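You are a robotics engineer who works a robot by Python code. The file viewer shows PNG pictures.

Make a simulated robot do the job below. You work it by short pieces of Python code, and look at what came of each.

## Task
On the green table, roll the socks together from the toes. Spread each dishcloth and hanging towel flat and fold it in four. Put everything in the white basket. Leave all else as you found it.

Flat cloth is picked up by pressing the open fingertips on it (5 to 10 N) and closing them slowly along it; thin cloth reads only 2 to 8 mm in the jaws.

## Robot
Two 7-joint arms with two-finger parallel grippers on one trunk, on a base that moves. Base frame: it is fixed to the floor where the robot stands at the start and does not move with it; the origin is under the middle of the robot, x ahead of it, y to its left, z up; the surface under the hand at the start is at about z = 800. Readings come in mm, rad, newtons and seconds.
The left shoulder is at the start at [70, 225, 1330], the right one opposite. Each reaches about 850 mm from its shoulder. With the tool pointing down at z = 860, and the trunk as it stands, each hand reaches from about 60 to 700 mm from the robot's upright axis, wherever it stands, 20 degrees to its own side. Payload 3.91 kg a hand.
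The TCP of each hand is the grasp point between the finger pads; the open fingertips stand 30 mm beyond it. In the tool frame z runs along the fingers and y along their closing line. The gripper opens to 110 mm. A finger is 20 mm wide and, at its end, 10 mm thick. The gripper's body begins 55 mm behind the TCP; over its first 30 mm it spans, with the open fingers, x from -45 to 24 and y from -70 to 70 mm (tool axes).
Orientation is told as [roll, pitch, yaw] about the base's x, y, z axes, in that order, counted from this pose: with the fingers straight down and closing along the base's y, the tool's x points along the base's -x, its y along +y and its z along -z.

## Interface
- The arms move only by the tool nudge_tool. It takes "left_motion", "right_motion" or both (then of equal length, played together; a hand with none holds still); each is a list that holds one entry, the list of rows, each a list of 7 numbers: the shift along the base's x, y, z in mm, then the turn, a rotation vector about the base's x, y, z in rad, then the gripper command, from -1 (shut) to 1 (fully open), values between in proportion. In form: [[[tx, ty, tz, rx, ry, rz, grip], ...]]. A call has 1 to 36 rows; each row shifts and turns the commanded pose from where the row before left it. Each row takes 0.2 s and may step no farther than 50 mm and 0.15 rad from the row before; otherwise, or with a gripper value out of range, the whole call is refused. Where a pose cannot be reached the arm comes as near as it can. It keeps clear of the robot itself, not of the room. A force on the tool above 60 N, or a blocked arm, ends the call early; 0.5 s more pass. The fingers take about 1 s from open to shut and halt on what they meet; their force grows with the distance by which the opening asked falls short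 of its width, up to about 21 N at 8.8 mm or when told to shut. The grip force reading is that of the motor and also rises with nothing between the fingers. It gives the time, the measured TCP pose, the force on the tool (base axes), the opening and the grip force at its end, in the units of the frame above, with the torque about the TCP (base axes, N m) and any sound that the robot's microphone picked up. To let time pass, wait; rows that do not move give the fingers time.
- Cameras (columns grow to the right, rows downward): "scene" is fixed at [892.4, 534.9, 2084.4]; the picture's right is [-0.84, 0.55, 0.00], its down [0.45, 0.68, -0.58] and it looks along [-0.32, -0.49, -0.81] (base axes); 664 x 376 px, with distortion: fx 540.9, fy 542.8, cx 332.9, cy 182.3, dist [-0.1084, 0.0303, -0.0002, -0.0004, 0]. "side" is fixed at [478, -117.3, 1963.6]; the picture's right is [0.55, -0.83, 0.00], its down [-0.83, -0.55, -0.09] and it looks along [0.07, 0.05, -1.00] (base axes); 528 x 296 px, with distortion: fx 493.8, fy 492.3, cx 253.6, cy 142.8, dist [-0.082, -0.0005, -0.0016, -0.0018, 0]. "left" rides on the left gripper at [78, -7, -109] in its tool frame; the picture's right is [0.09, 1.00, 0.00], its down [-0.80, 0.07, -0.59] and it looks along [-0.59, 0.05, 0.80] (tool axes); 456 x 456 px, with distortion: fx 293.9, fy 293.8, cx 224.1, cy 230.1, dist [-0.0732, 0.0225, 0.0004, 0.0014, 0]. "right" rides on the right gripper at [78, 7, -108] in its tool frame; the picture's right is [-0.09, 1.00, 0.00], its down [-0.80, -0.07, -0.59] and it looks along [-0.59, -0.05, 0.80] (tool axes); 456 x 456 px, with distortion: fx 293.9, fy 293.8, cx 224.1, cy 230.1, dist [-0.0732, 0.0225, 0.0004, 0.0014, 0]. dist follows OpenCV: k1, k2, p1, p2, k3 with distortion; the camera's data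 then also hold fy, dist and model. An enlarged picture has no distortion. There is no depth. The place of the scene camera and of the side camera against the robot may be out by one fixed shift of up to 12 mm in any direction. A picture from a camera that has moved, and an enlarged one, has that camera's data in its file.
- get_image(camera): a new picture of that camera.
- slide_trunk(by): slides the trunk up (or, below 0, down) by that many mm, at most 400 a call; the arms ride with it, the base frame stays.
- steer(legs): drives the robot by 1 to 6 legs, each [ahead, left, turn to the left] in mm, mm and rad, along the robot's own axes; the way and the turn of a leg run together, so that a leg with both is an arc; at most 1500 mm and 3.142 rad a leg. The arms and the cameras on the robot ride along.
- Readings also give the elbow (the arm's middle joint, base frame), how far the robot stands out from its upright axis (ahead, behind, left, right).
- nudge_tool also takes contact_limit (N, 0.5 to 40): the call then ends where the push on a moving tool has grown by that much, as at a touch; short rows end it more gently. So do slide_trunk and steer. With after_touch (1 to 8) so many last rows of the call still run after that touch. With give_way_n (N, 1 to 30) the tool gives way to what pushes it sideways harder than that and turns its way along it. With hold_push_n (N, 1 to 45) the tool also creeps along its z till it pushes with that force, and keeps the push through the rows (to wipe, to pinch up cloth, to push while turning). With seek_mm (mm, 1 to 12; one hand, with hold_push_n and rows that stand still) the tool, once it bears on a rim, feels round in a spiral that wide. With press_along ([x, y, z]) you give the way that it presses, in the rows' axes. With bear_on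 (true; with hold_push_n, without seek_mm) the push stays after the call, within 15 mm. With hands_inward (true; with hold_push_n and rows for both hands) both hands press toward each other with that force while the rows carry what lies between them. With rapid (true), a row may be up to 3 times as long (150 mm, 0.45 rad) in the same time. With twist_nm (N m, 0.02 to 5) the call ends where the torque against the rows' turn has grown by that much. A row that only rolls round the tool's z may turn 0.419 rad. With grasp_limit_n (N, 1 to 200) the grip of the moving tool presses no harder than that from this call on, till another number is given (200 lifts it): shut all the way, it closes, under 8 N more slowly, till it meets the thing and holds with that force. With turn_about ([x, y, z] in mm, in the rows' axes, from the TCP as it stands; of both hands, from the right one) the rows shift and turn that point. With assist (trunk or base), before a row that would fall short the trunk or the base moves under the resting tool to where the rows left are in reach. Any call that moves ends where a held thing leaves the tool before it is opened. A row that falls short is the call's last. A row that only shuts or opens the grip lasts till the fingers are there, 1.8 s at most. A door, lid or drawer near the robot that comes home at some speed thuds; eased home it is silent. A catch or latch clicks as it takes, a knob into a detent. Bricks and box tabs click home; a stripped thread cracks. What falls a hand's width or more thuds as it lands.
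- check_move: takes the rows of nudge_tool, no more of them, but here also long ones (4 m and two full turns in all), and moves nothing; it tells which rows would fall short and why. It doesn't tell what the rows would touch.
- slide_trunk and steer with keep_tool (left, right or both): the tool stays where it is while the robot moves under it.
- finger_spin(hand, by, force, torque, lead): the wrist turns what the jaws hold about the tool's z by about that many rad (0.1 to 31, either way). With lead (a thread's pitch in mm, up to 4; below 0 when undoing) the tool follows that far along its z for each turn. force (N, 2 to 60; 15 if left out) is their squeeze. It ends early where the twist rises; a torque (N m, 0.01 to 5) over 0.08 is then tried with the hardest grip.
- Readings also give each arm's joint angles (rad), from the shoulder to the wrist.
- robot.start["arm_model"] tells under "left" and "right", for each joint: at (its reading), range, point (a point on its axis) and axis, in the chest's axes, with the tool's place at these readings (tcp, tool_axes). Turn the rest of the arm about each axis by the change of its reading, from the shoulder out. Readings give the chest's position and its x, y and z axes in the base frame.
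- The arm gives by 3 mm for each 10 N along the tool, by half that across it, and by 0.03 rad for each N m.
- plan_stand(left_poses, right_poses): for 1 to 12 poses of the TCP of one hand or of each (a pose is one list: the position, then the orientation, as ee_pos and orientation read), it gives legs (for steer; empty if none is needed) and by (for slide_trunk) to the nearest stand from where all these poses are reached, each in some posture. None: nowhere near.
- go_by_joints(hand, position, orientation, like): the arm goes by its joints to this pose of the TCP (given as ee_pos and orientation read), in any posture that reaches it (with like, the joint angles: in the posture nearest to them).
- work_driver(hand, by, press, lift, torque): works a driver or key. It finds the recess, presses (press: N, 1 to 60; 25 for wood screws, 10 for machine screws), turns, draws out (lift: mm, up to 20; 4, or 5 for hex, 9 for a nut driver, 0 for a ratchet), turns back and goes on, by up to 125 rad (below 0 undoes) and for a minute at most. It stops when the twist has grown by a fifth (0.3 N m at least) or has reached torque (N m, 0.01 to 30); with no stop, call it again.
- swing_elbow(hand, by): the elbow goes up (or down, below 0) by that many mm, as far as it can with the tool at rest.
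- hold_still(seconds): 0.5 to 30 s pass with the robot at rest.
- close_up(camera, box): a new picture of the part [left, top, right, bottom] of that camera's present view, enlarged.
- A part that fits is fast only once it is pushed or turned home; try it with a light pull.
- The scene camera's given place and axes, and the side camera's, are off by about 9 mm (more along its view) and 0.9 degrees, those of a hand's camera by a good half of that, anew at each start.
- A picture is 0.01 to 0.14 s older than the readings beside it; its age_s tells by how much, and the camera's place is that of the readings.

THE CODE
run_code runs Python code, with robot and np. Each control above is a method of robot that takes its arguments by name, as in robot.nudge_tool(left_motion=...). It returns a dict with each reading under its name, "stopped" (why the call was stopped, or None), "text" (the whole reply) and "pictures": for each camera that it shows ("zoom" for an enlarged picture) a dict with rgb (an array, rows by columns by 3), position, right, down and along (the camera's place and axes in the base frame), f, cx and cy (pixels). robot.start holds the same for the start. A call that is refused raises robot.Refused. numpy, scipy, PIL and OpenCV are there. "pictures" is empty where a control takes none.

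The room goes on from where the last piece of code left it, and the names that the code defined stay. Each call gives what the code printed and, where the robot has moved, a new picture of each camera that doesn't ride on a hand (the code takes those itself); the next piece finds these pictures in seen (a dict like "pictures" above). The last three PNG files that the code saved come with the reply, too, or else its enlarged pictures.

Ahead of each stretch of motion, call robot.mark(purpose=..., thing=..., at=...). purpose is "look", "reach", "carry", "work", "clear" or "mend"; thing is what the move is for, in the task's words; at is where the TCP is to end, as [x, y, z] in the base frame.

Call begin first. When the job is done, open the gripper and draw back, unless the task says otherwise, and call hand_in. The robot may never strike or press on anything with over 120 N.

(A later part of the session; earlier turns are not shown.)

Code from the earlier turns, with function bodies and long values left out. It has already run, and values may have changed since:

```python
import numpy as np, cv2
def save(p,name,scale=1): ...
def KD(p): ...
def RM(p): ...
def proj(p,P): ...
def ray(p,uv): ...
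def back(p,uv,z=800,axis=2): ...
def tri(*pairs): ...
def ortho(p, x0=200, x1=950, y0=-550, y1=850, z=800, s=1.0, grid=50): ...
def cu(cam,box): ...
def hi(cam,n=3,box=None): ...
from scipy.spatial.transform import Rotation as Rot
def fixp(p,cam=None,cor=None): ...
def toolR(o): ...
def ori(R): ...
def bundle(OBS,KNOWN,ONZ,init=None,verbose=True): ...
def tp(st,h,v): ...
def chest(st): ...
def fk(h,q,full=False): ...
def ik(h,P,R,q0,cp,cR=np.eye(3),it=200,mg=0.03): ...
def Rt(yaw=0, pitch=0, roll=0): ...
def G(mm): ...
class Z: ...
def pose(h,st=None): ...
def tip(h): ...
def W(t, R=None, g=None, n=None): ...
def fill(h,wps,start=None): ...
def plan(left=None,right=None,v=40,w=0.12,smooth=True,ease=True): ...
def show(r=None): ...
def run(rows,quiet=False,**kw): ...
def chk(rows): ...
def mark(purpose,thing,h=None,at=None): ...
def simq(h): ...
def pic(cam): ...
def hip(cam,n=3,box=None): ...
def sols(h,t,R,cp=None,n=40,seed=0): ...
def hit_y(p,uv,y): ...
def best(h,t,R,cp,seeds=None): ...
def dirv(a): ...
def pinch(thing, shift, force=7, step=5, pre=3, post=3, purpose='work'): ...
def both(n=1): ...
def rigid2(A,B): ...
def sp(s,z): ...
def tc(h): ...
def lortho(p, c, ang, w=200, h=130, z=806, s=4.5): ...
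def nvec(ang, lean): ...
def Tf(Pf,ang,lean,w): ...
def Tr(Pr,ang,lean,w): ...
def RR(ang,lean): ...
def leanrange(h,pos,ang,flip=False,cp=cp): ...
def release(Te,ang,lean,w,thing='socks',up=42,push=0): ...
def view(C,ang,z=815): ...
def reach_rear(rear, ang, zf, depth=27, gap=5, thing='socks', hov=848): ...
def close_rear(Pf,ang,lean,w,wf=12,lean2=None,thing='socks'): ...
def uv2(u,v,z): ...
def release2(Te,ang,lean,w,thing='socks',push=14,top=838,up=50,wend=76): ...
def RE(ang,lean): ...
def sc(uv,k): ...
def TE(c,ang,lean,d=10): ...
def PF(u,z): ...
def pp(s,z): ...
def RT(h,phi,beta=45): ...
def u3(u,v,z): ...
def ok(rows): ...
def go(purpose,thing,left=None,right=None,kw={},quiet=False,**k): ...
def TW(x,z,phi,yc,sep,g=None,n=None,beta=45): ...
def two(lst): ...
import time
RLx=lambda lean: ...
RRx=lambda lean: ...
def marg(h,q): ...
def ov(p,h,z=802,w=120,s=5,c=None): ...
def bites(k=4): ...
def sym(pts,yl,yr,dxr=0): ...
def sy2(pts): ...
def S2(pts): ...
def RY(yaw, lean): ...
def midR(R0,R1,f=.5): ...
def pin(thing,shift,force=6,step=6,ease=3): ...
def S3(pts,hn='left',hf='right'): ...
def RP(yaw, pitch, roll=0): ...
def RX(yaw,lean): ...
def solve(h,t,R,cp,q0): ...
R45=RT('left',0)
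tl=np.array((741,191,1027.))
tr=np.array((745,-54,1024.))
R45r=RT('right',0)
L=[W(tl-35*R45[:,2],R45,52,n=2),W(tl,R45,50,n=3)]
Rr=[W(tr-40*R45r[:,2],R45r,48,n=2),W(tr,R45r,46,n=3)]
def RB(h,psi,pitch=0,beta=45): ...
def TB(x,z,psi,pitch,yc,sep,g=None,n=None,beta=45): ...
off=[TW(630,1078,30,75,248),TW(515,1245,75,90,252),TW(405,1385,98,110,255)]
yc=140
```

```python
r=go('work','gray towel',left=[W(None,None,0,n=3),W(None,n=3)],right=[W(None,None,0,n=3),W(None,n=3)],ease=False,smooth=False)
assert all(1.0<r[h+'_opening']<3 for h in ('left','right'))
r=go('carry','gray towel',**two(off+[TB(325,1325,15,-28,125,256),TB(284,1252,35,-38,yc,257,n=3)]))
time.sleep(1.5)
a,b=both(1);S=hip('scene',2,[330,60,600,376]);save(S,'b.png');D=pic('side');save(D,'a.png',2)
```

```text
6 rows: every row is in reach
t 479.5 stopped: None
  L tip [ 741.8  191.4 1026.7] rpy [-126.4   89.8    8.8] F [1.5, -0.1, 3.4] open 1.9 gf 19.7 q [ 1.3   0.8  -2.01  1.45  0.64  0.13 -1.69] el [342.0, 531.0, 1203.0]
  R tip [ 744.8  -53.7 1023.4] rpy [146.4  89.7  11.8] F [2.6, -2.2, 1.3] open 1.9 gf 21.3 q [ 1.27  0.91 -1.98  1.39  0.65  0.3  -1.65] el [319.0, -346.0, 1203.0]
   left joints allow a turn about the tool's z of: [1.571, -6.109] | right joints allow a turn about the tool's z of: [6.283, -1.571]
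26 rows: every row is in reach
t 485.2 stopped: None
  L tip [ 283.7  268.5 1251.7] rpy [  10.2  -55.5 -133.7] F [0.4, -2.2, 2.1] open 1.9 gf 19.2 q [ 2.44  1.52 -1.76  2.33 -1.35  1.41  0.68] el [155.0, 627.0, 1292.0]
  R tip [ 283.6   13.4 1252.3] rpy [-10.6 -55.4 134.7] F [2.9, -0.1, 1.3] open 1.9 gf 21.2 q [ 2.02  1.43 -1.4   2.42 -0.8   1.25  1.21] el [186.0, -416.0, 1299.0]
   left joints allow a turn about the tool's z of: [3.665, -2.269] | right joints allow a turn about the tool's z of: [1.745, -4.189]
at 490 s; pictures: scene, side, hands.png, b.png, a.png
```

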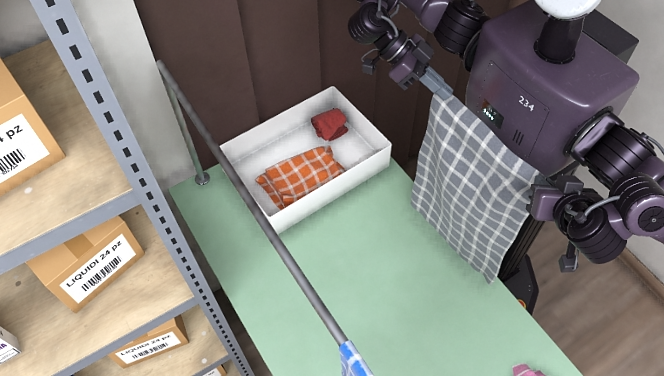

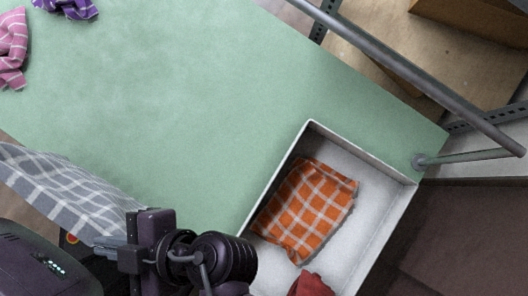

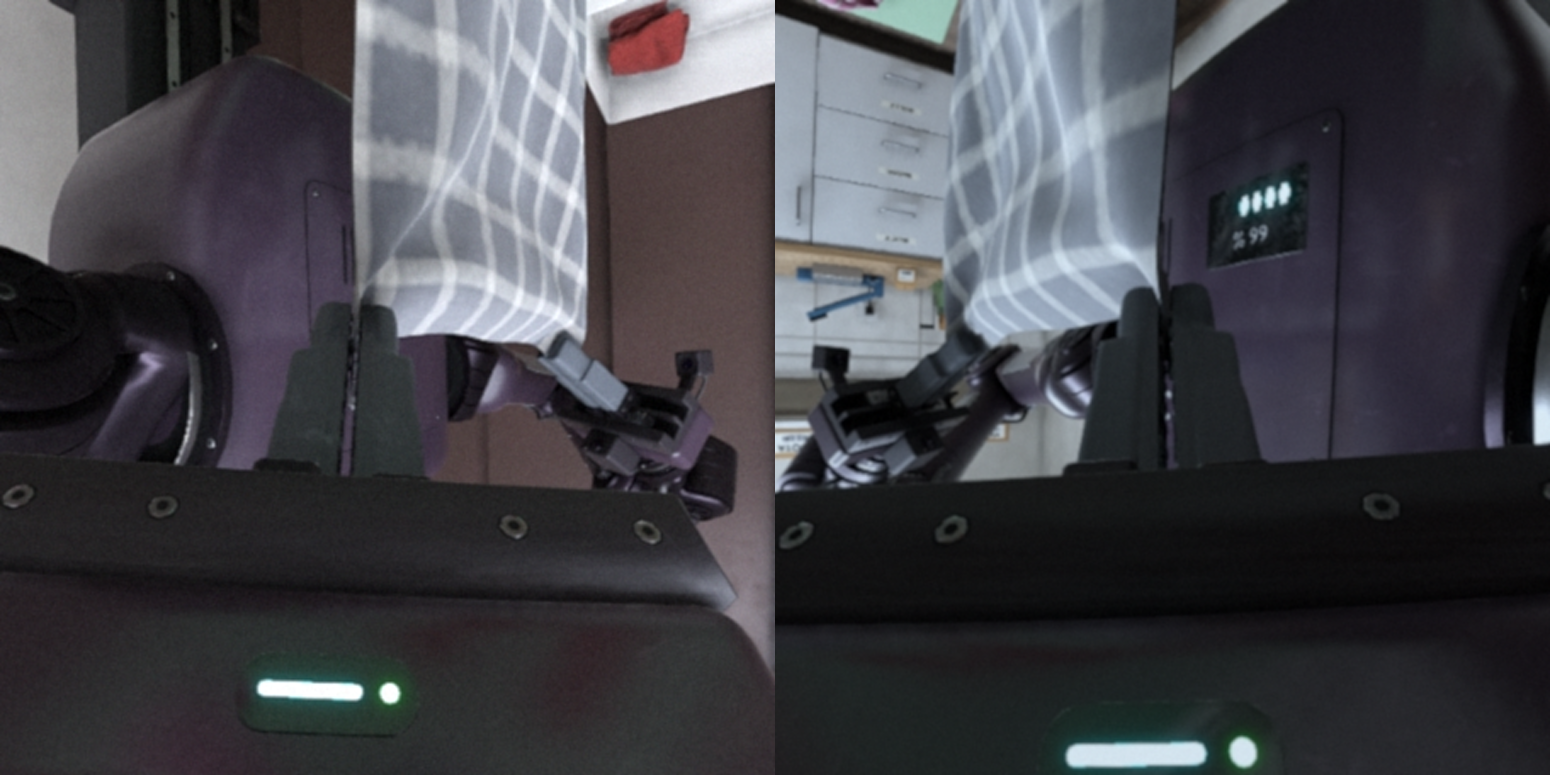

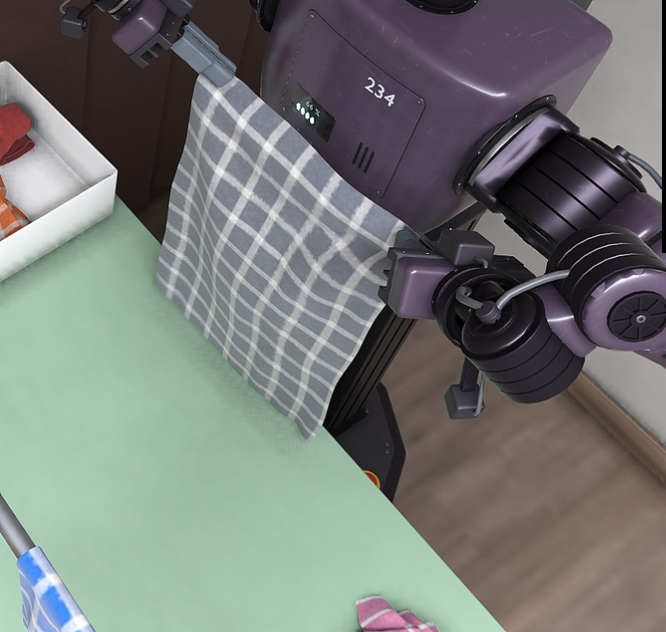

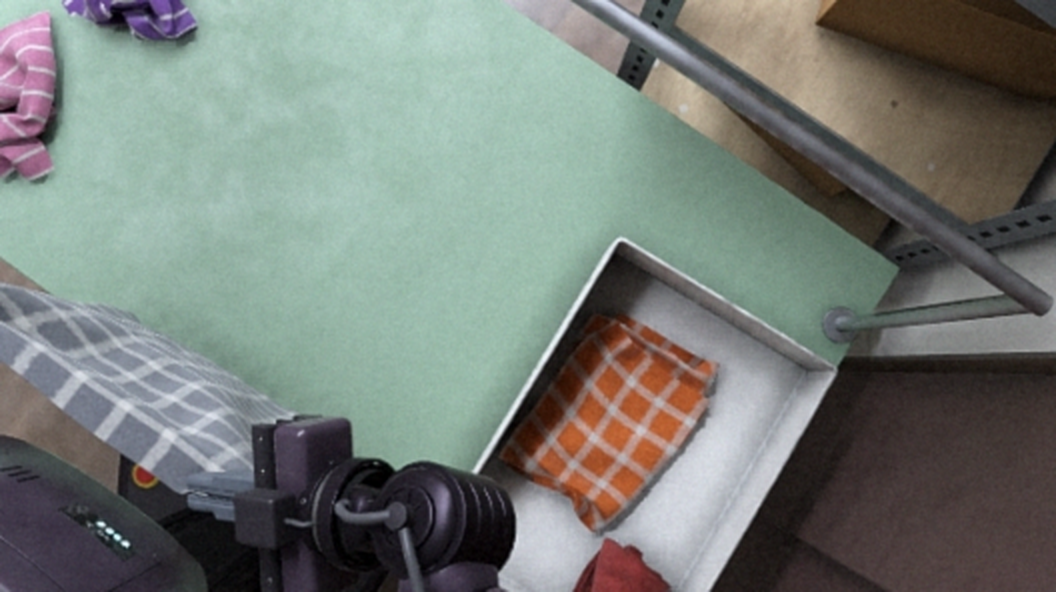

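```python
lay=[TB(318,1222,45,-33,yc,257,n=2),TB(385,1160,65,-20,yc,257),TB(540,1005,115,2,yc,258),TB(650,895,152,16,yc,259,beta=42)]
r=go('work','gray towel',**two(lay))
a,b=both(1);S=hip('scene',2,[250,130,560,376]);save(S,'b.png');D=pic('side');save(ortho(D,200,850,-200,450,802,1.3),'a.png')
```

```text
15 rows: every row is in reach
t 493.6 stopped: None
  L tip [650.1 269.2 895.4] rpy [-31.8 -33.2 -24.9] F [-0.5, -2.5, 1.7] open 1.9 gf 19.1 q [ 1.51  0.88 -2.02  1.41 -0.42  0.52  1.71] el [335.0, 548.0, 1250.0]
  R tip [649.7  10.3 894.4] rpy [ 31.8 -33.1  24.4] F [0.9, 0.6, -0.6] open 1.9 gf 20.7 q [ 1.35  0.79 -1.76  1.44 -0.56  0.34  1.7 ] el [349.0, -322.0, 1217.0]
   left joints allow a turn about the tool's z of: [5.061, -1.571] | right joints allow a turn about the tool's z of: [1.745, -5.061]
at 494 s; pictures: scene, side, hands.png, b.png, a.png
```

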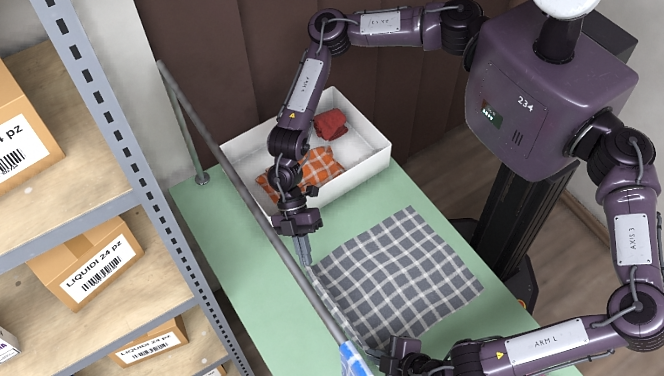

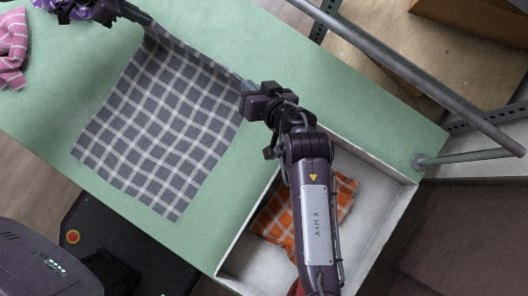

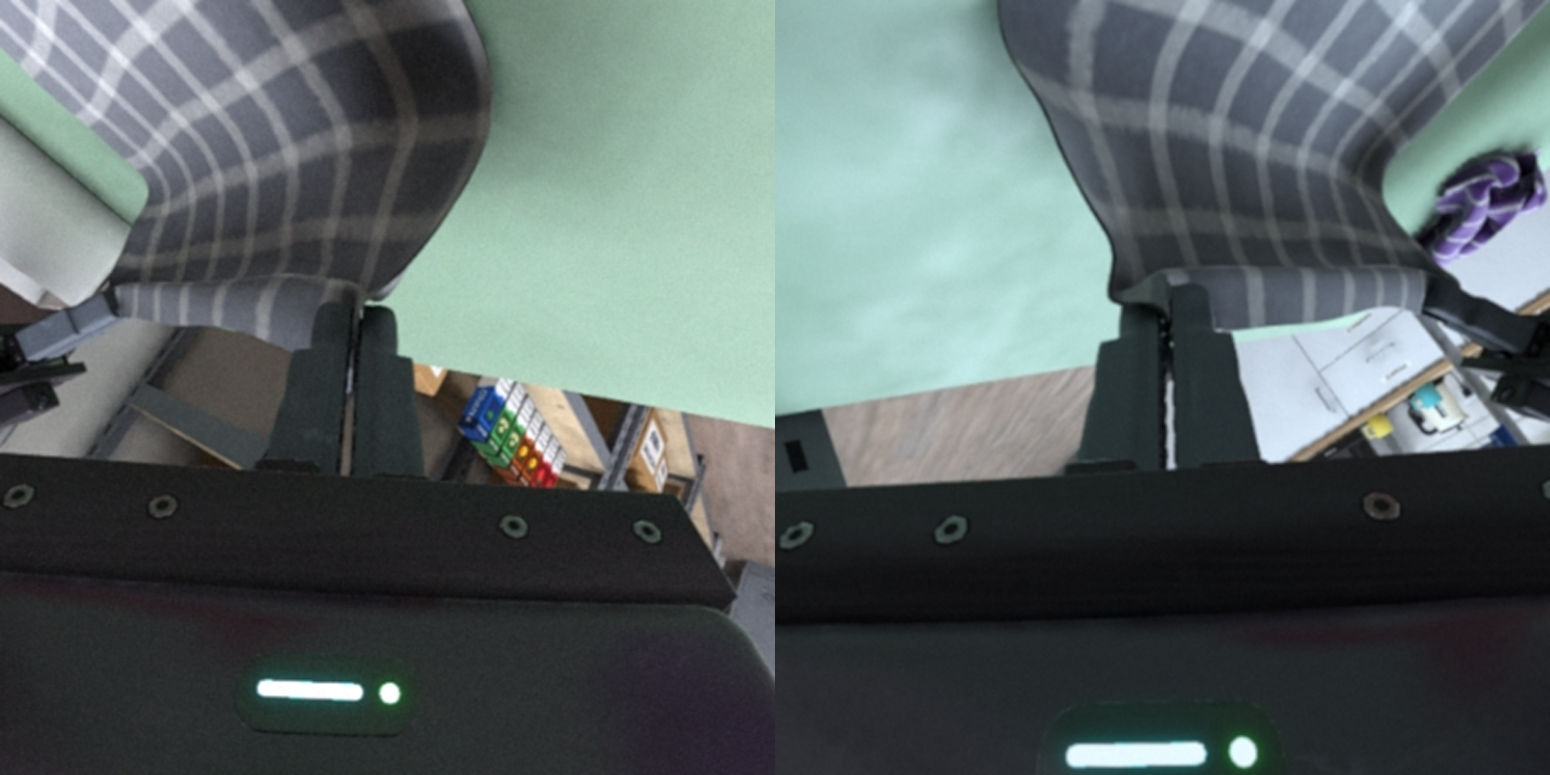

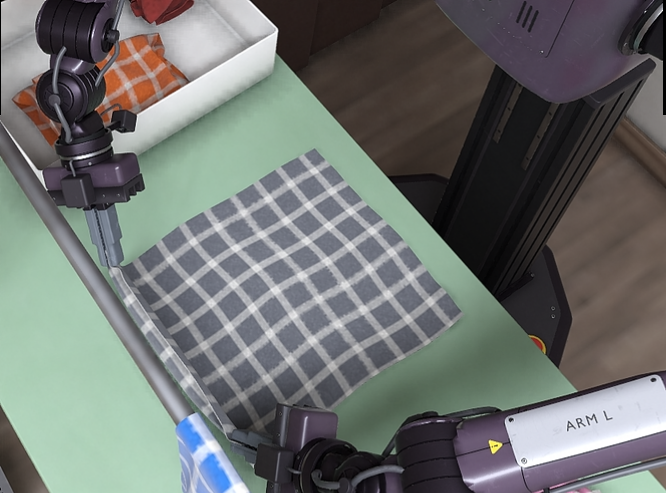

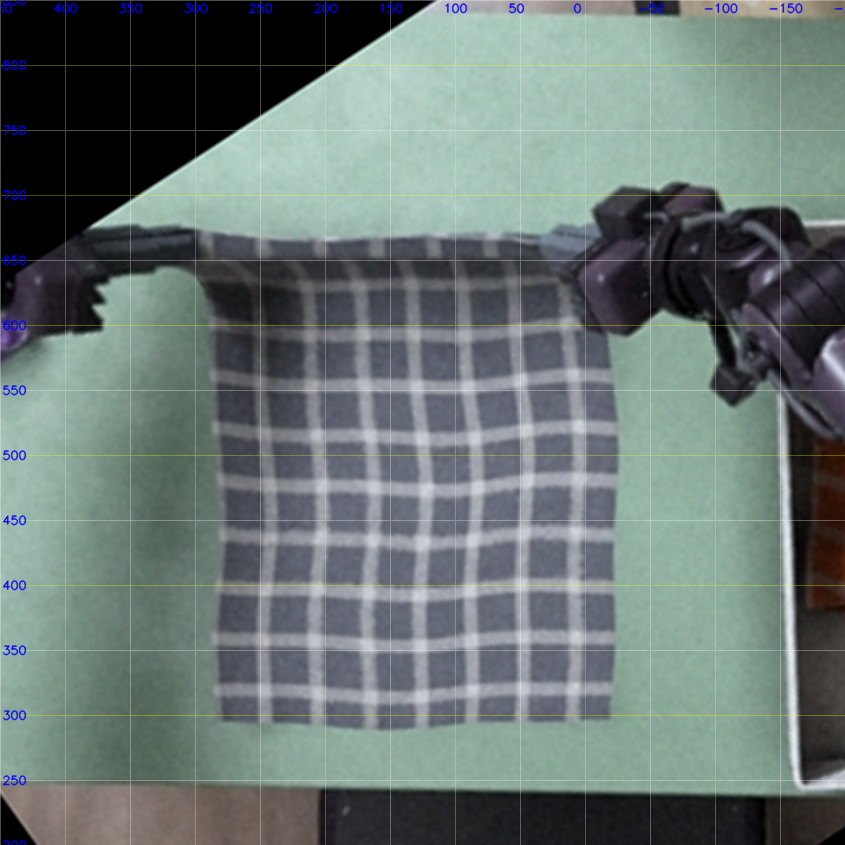

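```python
lay=[TB(715,845,172,24,yc-3,261,beta=40,n=3),TB(748,819,180,26,yc-4,264,beta=38,n=3)]
r=go('work','gray towel',**two(lay))
a,b=both(1);S=hip('scene',2,[230,130,560,376]);save(S,'b.png');D=pic('side');save(ortho(D,200,850,-200,450,802,1.3),'a.png')
```

```text
7 rows: every row is in reach
t 495.3 stopped: None
  L tip [748.9 267.7 818.3] rpy [-38.  -26.1  -0.2] F [0.0, -3.4, 1.5] open 1.9 gf 18.8 q [ 1.24  0.55 -1.86  0.83 -0.36  0.55  1.98] el [380.0, 469.0, 1178.0]
  R tip [748.7   4.6 818.6] rpy [ 37.9 -25.9   0.3] F [0.7, 1.7, 0.7] open 1.9 gf 21.1 q [ 1.17  0.46 -1.66  0.84 -0.5   0.4   1.88] el [386.0, -238.0, 1161.0]
   left joints allow a turn about the tool's z of: [5.585, -5.585] | right joints allow a turn about the tool's z of: [3.142, -5.585]
at 495 s; pictures: scene, side, hands.png, b.png, a.png
```

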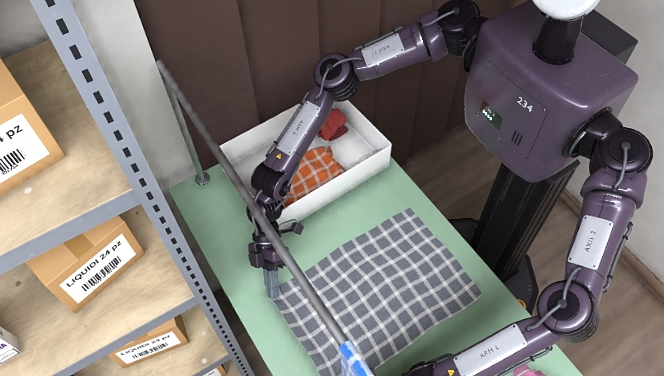

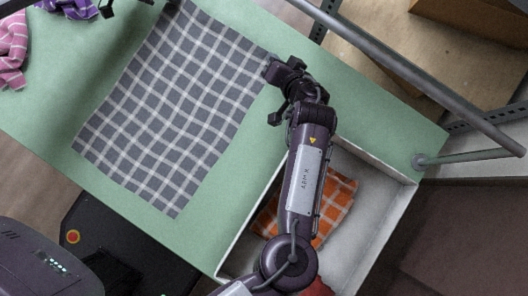

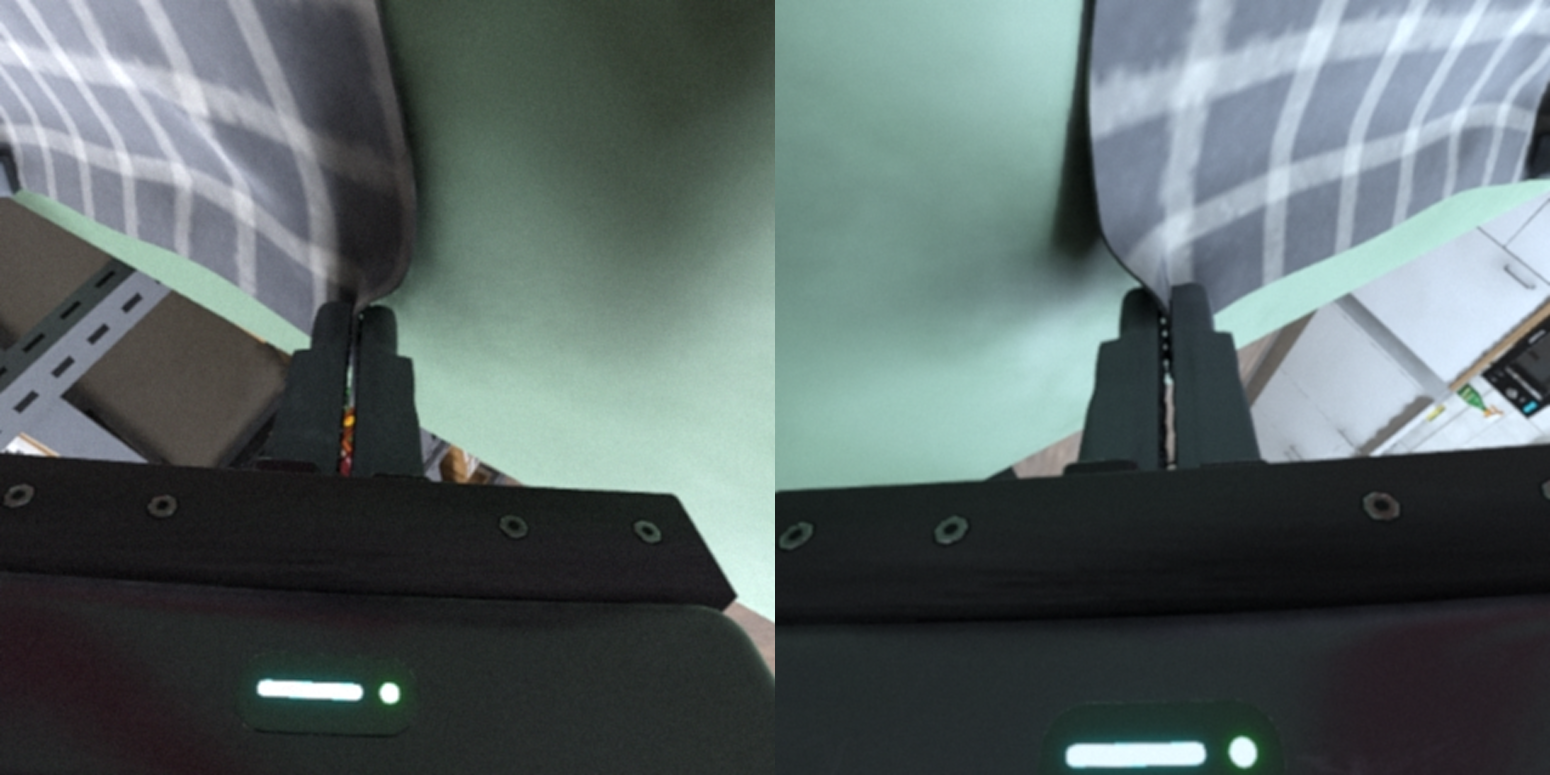

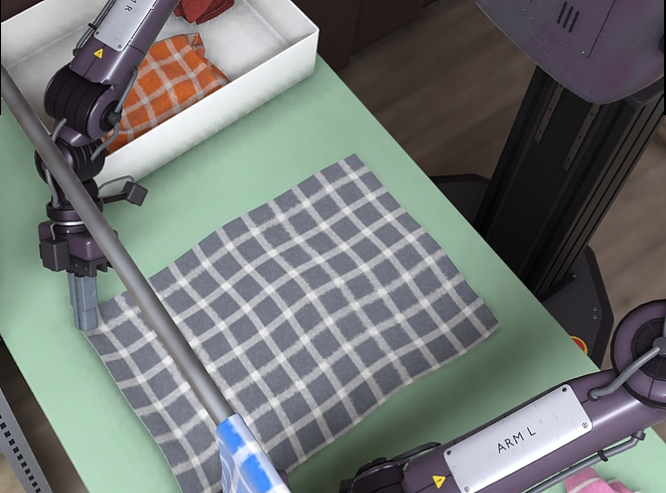

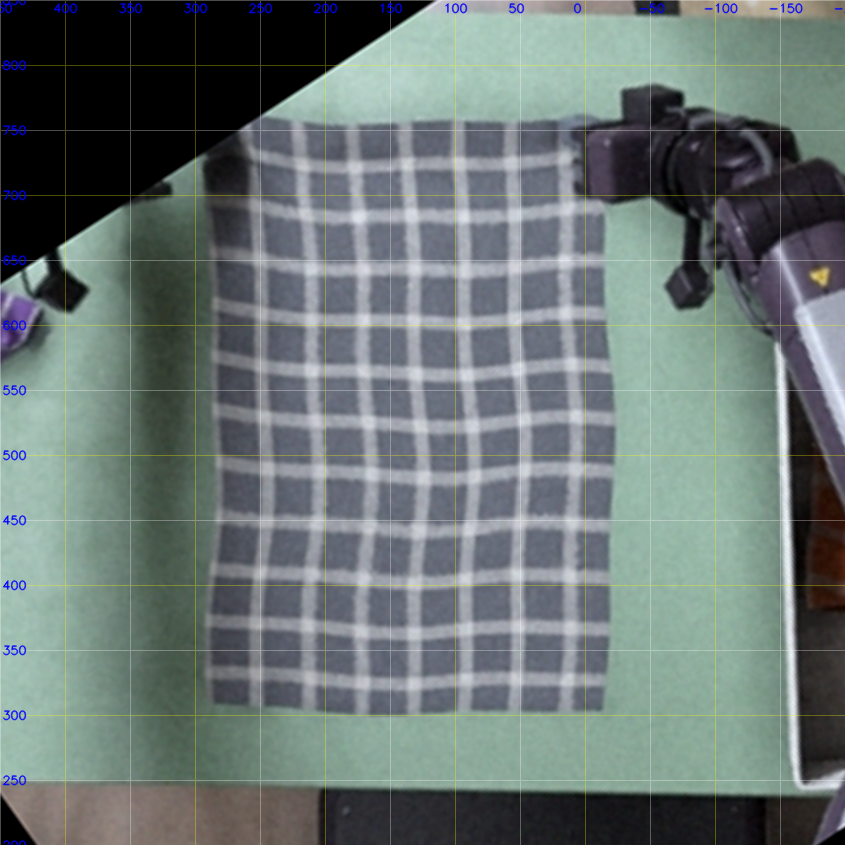

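```python
def release_far(thing,xm,yl,yr,op=44):
    wp={}
    for h,y,Rf in (('left',yl,RLx(0)),('right',yr,RRx(0))):
        t=tip(h);R=pose(h)[1];sg=1 if h=='left' else -1
        wp[h]=[W(t+[0,0,3],None,14,n=3),W(t-32*R[:,2]+[0,0,5],None,18,n=3),W((t[0]-85,t[1]+sg*15,885),midR(R,Rf,.4),30),W((xm,y,840),Rf,op)]
    return go('clear',thing,**wp)
r=release_far('gray towel',532,270,-8)
a,b=both(2);S=hip('scene',2,[230,130,560,376]);D=pic('side')
save(np.hstack([ortho(D,250,800,-80,350,802,1.5),ortho(S,250,800,-80,350,802,1.5)]),'b.png')
save(np.hstack([ov(a,'left',w=160,s=4),ov(b,'right',w=160,s=4)]),'a.png')
```

```text
21 rows: every row is in reach
t 501.4 stopped: None
  L tip [530.3 269.6 840.1] rpy [  0.3  -0.2 -89.6] F [2.1, -0.9, 2.7] open 42.9 gf 0.0 q [ 1.72  0.54 -2.24  1.7  -0.97  0.05  1.14] el [394.0, 470.0, 1296.0]
  R tip [531.5  -9.2 840.9] rpy [-0.2 -0.1 89.9] F [1.9, -1.0, 0.3] open 44.8 gf 0.0 q [ 1.69  0.4  -2.19  1.65 -0.99  0.06  1.23] el [412.0, -224.0, 1291.0]
   left joints allow a turn about the tool's z of: [4.189, -2.094] | right joints allow a turn about the tool's z of: [1.92, -4.363]
at 501 s; pictures: scene, side, hands.png, b.png, a.png
```

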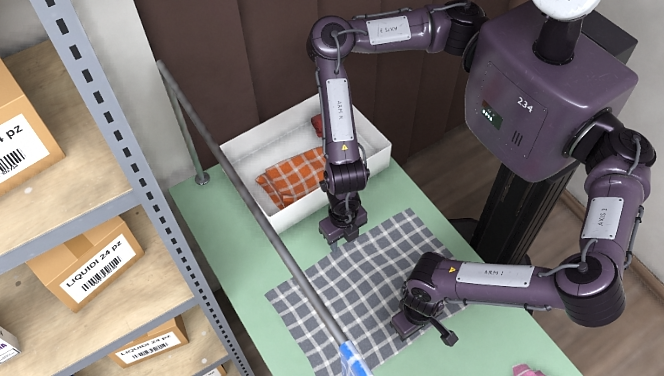

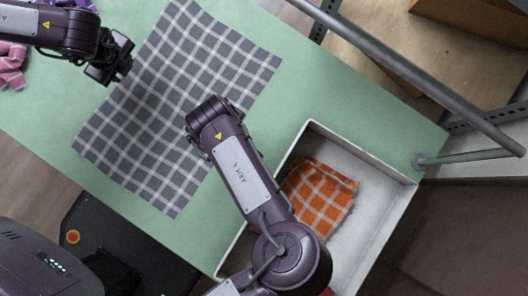

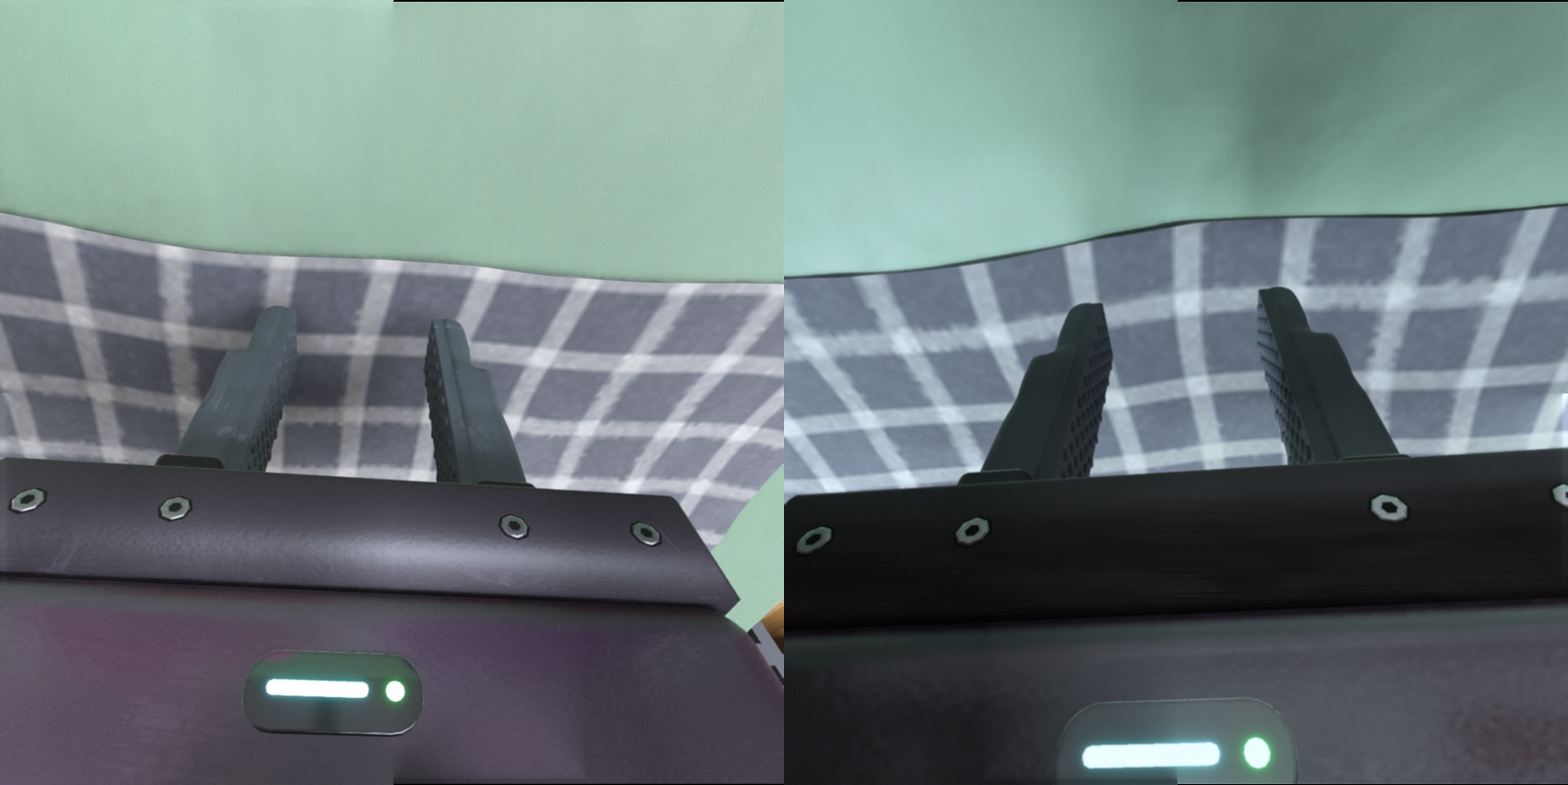

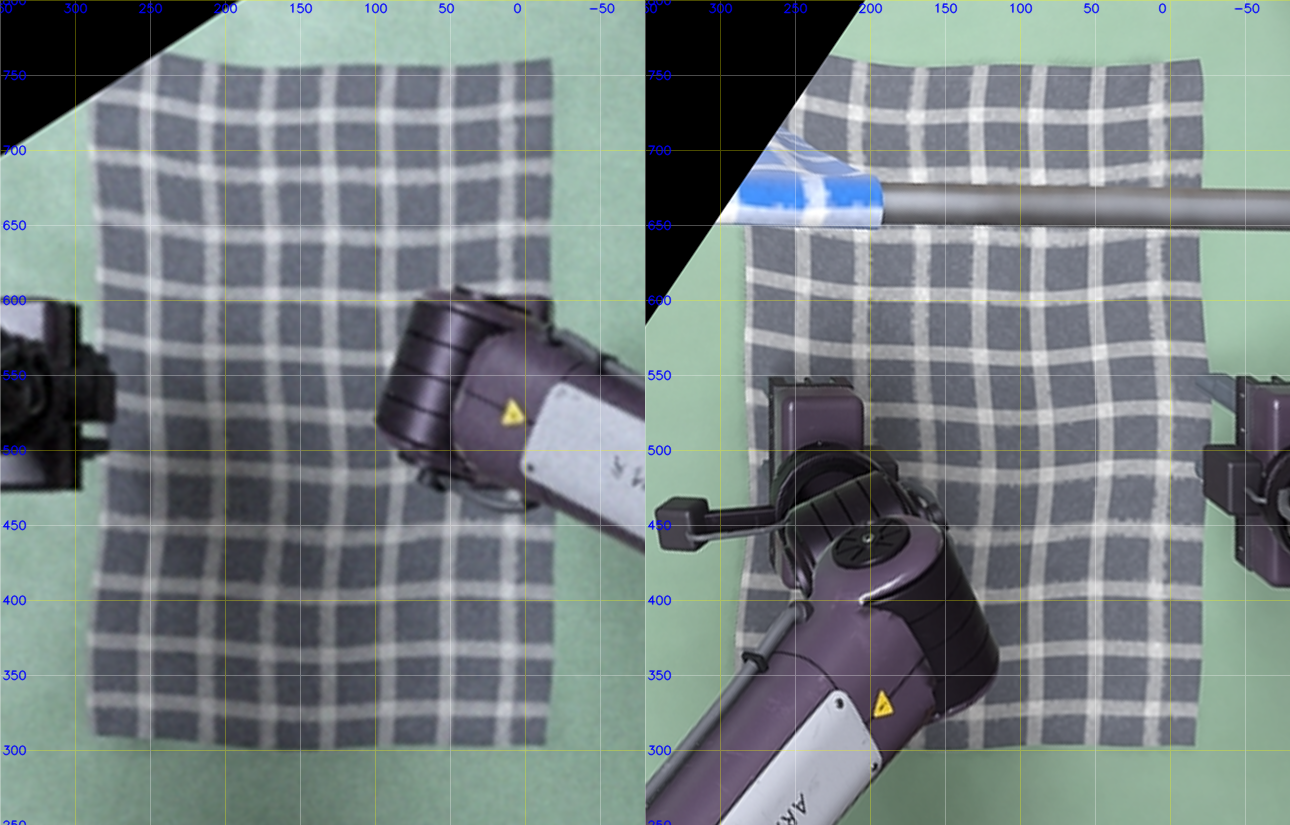

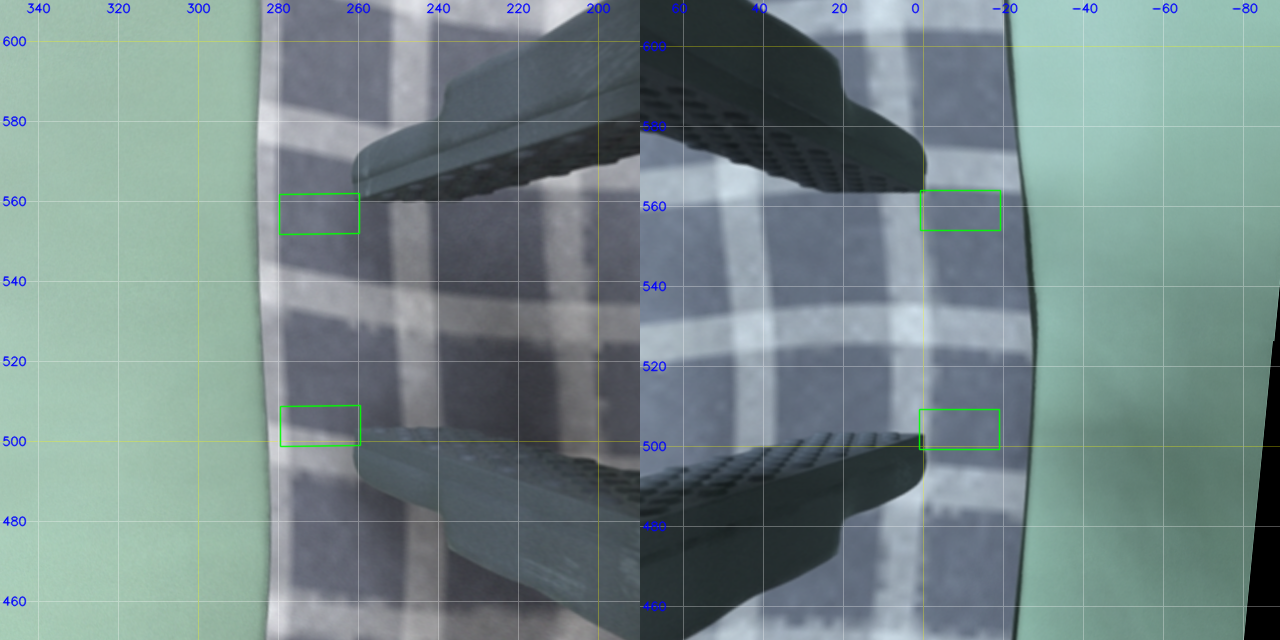

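```python
r=go('reach','gray towel',left=[W((542,271,802),RLx(0),40,n=4)],right=[W((533,-14,802),RRx(0),40,n=4)],quiet=True)
r=pin('gray towel',{'left':(0,0,0),'right':(0,0,0)},force=6,step=7)
bites()
if all(r[h+'_grasp_force']>12 and r[h+'_opening']>1.2 for h in ('left','right')):
    r=go('work','gray towel',**S2([(543,536,271,-14,860,0,0,3),(570,568,271,-14,970,0,0,None),(625,625,271,-14,1042,0,0,3)]),v=35)
    time.sleep(1)
    a,b=both(1);S=hip('scene',3,[250,170,450,376]);save(S,'b.png')
```

```text
5 rows: every row is in reach
pinch [('left', array([541.9, 270.6, 801.7]), 2.4, 20.1, [1.6, 0.5, 6.5]), ('right', array([532.9, -13.1, 801.3]), 2.4, 20.7, [0.9, -0.8, 5.5])] None
11 rows: every row is in reach
t 511.3 stopped: None
  L tip [ 625.9  271.  1041.1] rpy [  0.    0.2 -89.7] F [0.3, -1.3, 1.3] open 2.4 gf 20.2 q [ 2.06  0.42 -2.16  1.42 -1.28  0.49  0.94] el [383.0, 435.0, 1393.0]
  R tip [ 624.9  -15.5 1038.9] rpy [ 0.3 -0.1 89.9] F [1.3, 1.3, 1.3] open 2.4 gf 21.1 q [ 2.03  0.31 -2.12  1.37 -1.27  0.5   1.02] el [396.0, -198.0, 1391.0]
   left joints allow a turn about the tool's z of: [4.189, -2.094] | right joints allow a turn about the tool's z of: [2.094, -4.189]
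at 513 s; pictures: scene, side, bites.png, hands.png, b.png
```

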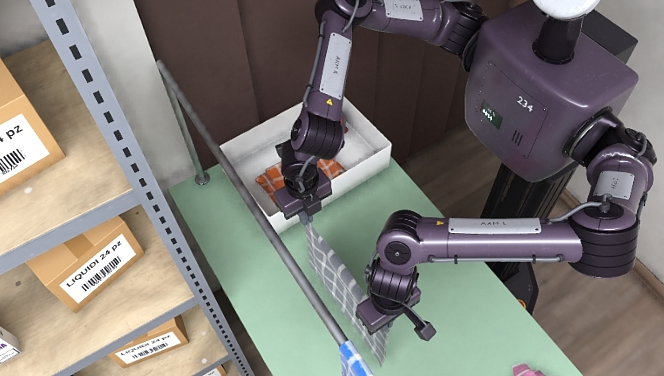

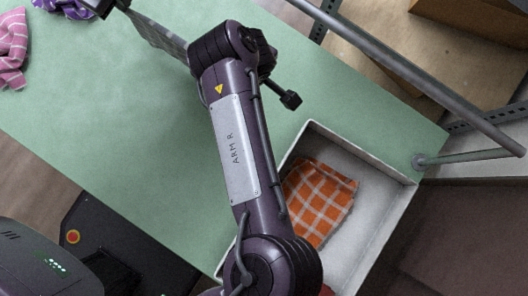

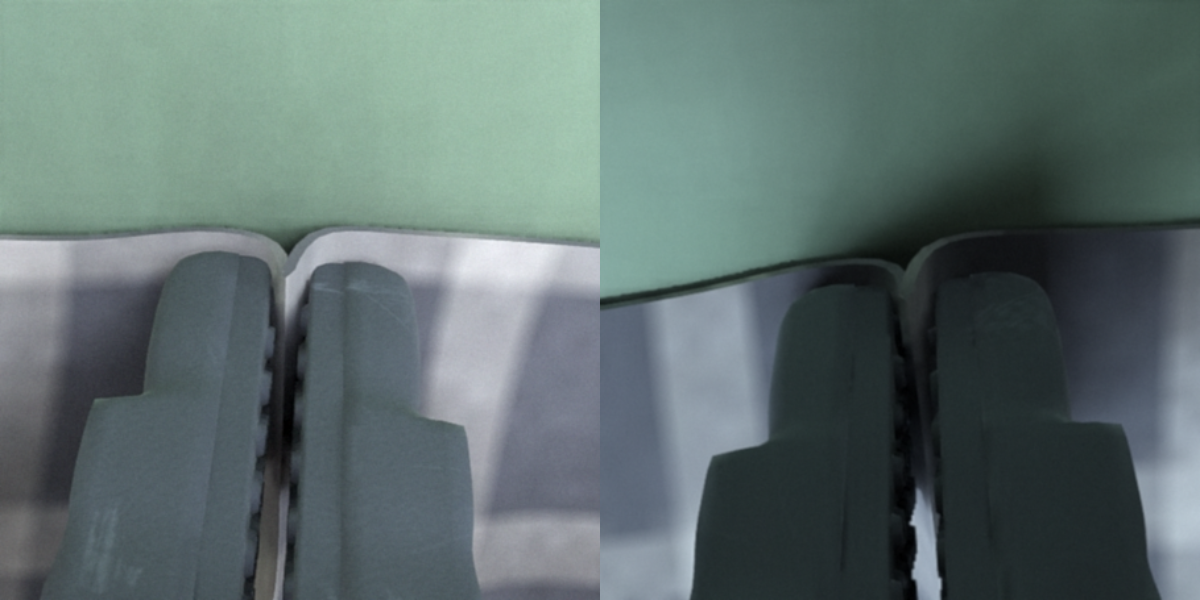

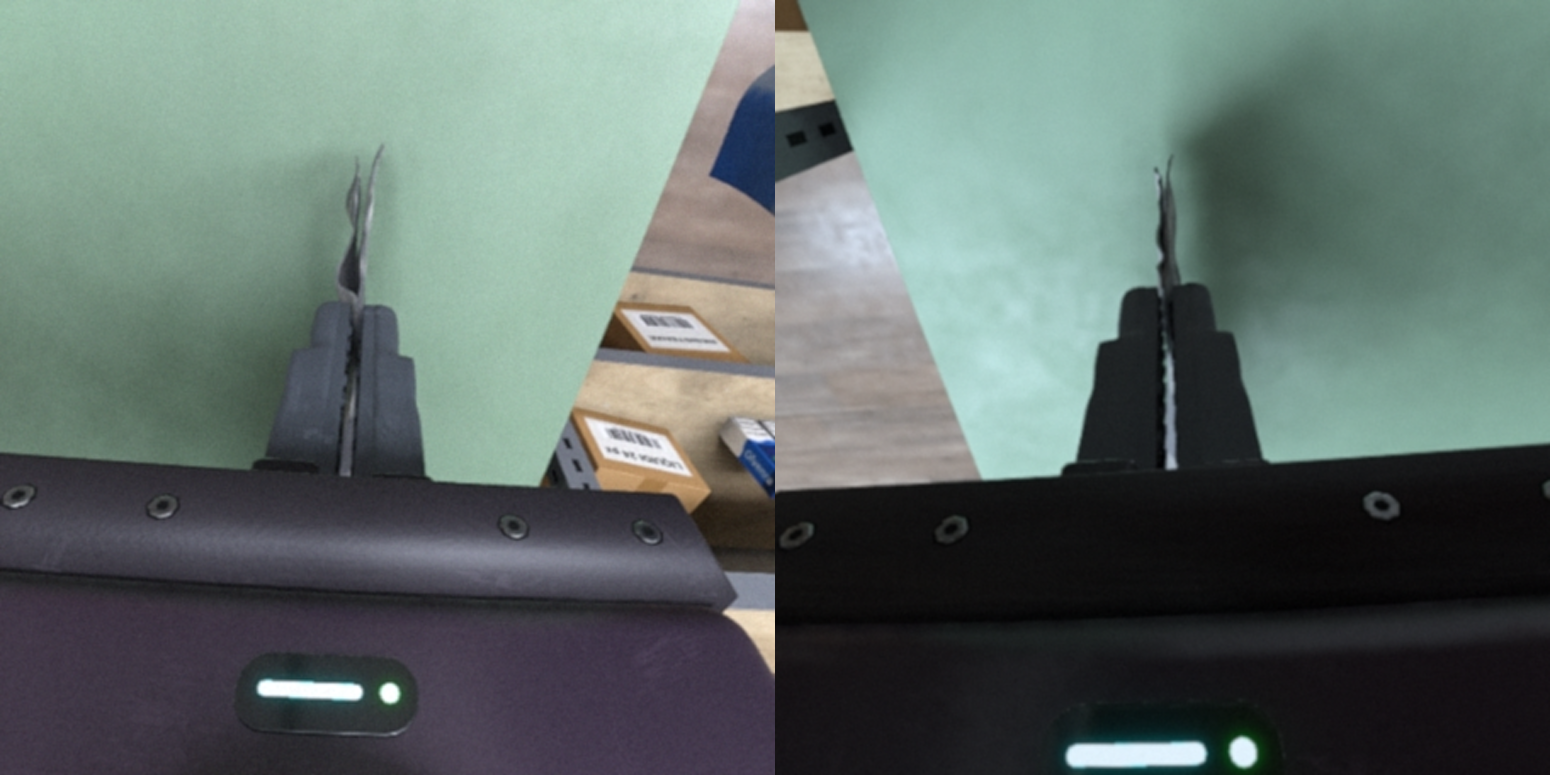

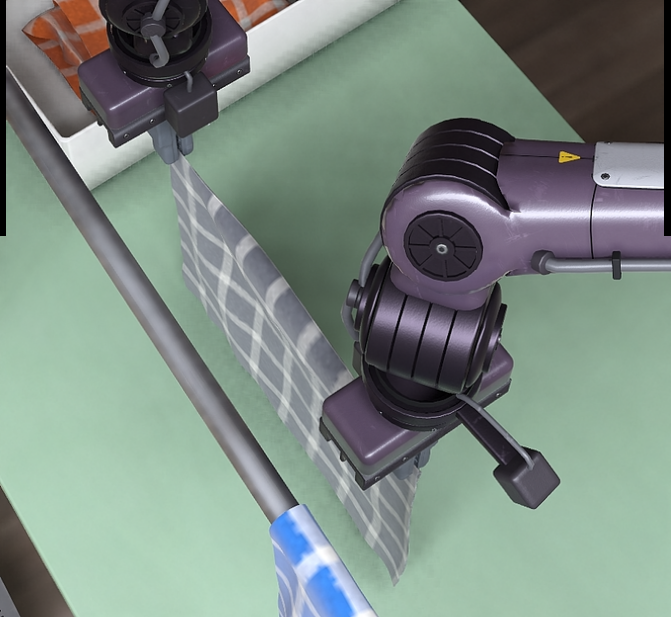

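```python
X=[(590,590,271,-14,1016,0,0,2),(530,530,271,-14,985,0,0,2),(440,440,271,-14,902,3,0,None),(365,365,271,-14,834,10,0,3),(345,345,271,-14,815,14,0,2),(336,336,271,-14,818,14,26,3),(330,330,272,-14,850,10,32,2)]
r=go('work','gray towel',**S2(X),v=38)
a,b=both(2);S=hip('scene',3,[290,180,500,376]);save(ortho(S,270,620,-80,350,804,2.2),'b.png')
```

```text
19 rows: every row is in reach
t 518.1 stopped: None
  L tip [328.4 272.6 850.3] rpy [ 10.2  -0.1 -90.2] F [0.8, -0.7, 0.5] open 30.8 gf 0.0 q [ 1.47  0.85 -2.13  2.43 -1.16 -0.69  1.48] el [340.0, 542.0, 1238.0]
  R tip [329.7 -14.  850.5] rpy [-10.2   0.1  90. ] F [0.1, 0.4, -0.4] open 31.1 gf 0.1 q [ 1.54  0.51 -2.15  2.37 -1.19 -0.61  1.8 ] el [401.0, -252.0, 1251.0]
   left joints allow a turn about the tool's z of: [4.538, -1.571] | right joints allow a turn about the tool's z of: [1.222, -4.887]
at 518 s; pictures: scene, side, hands.png, b.png
```

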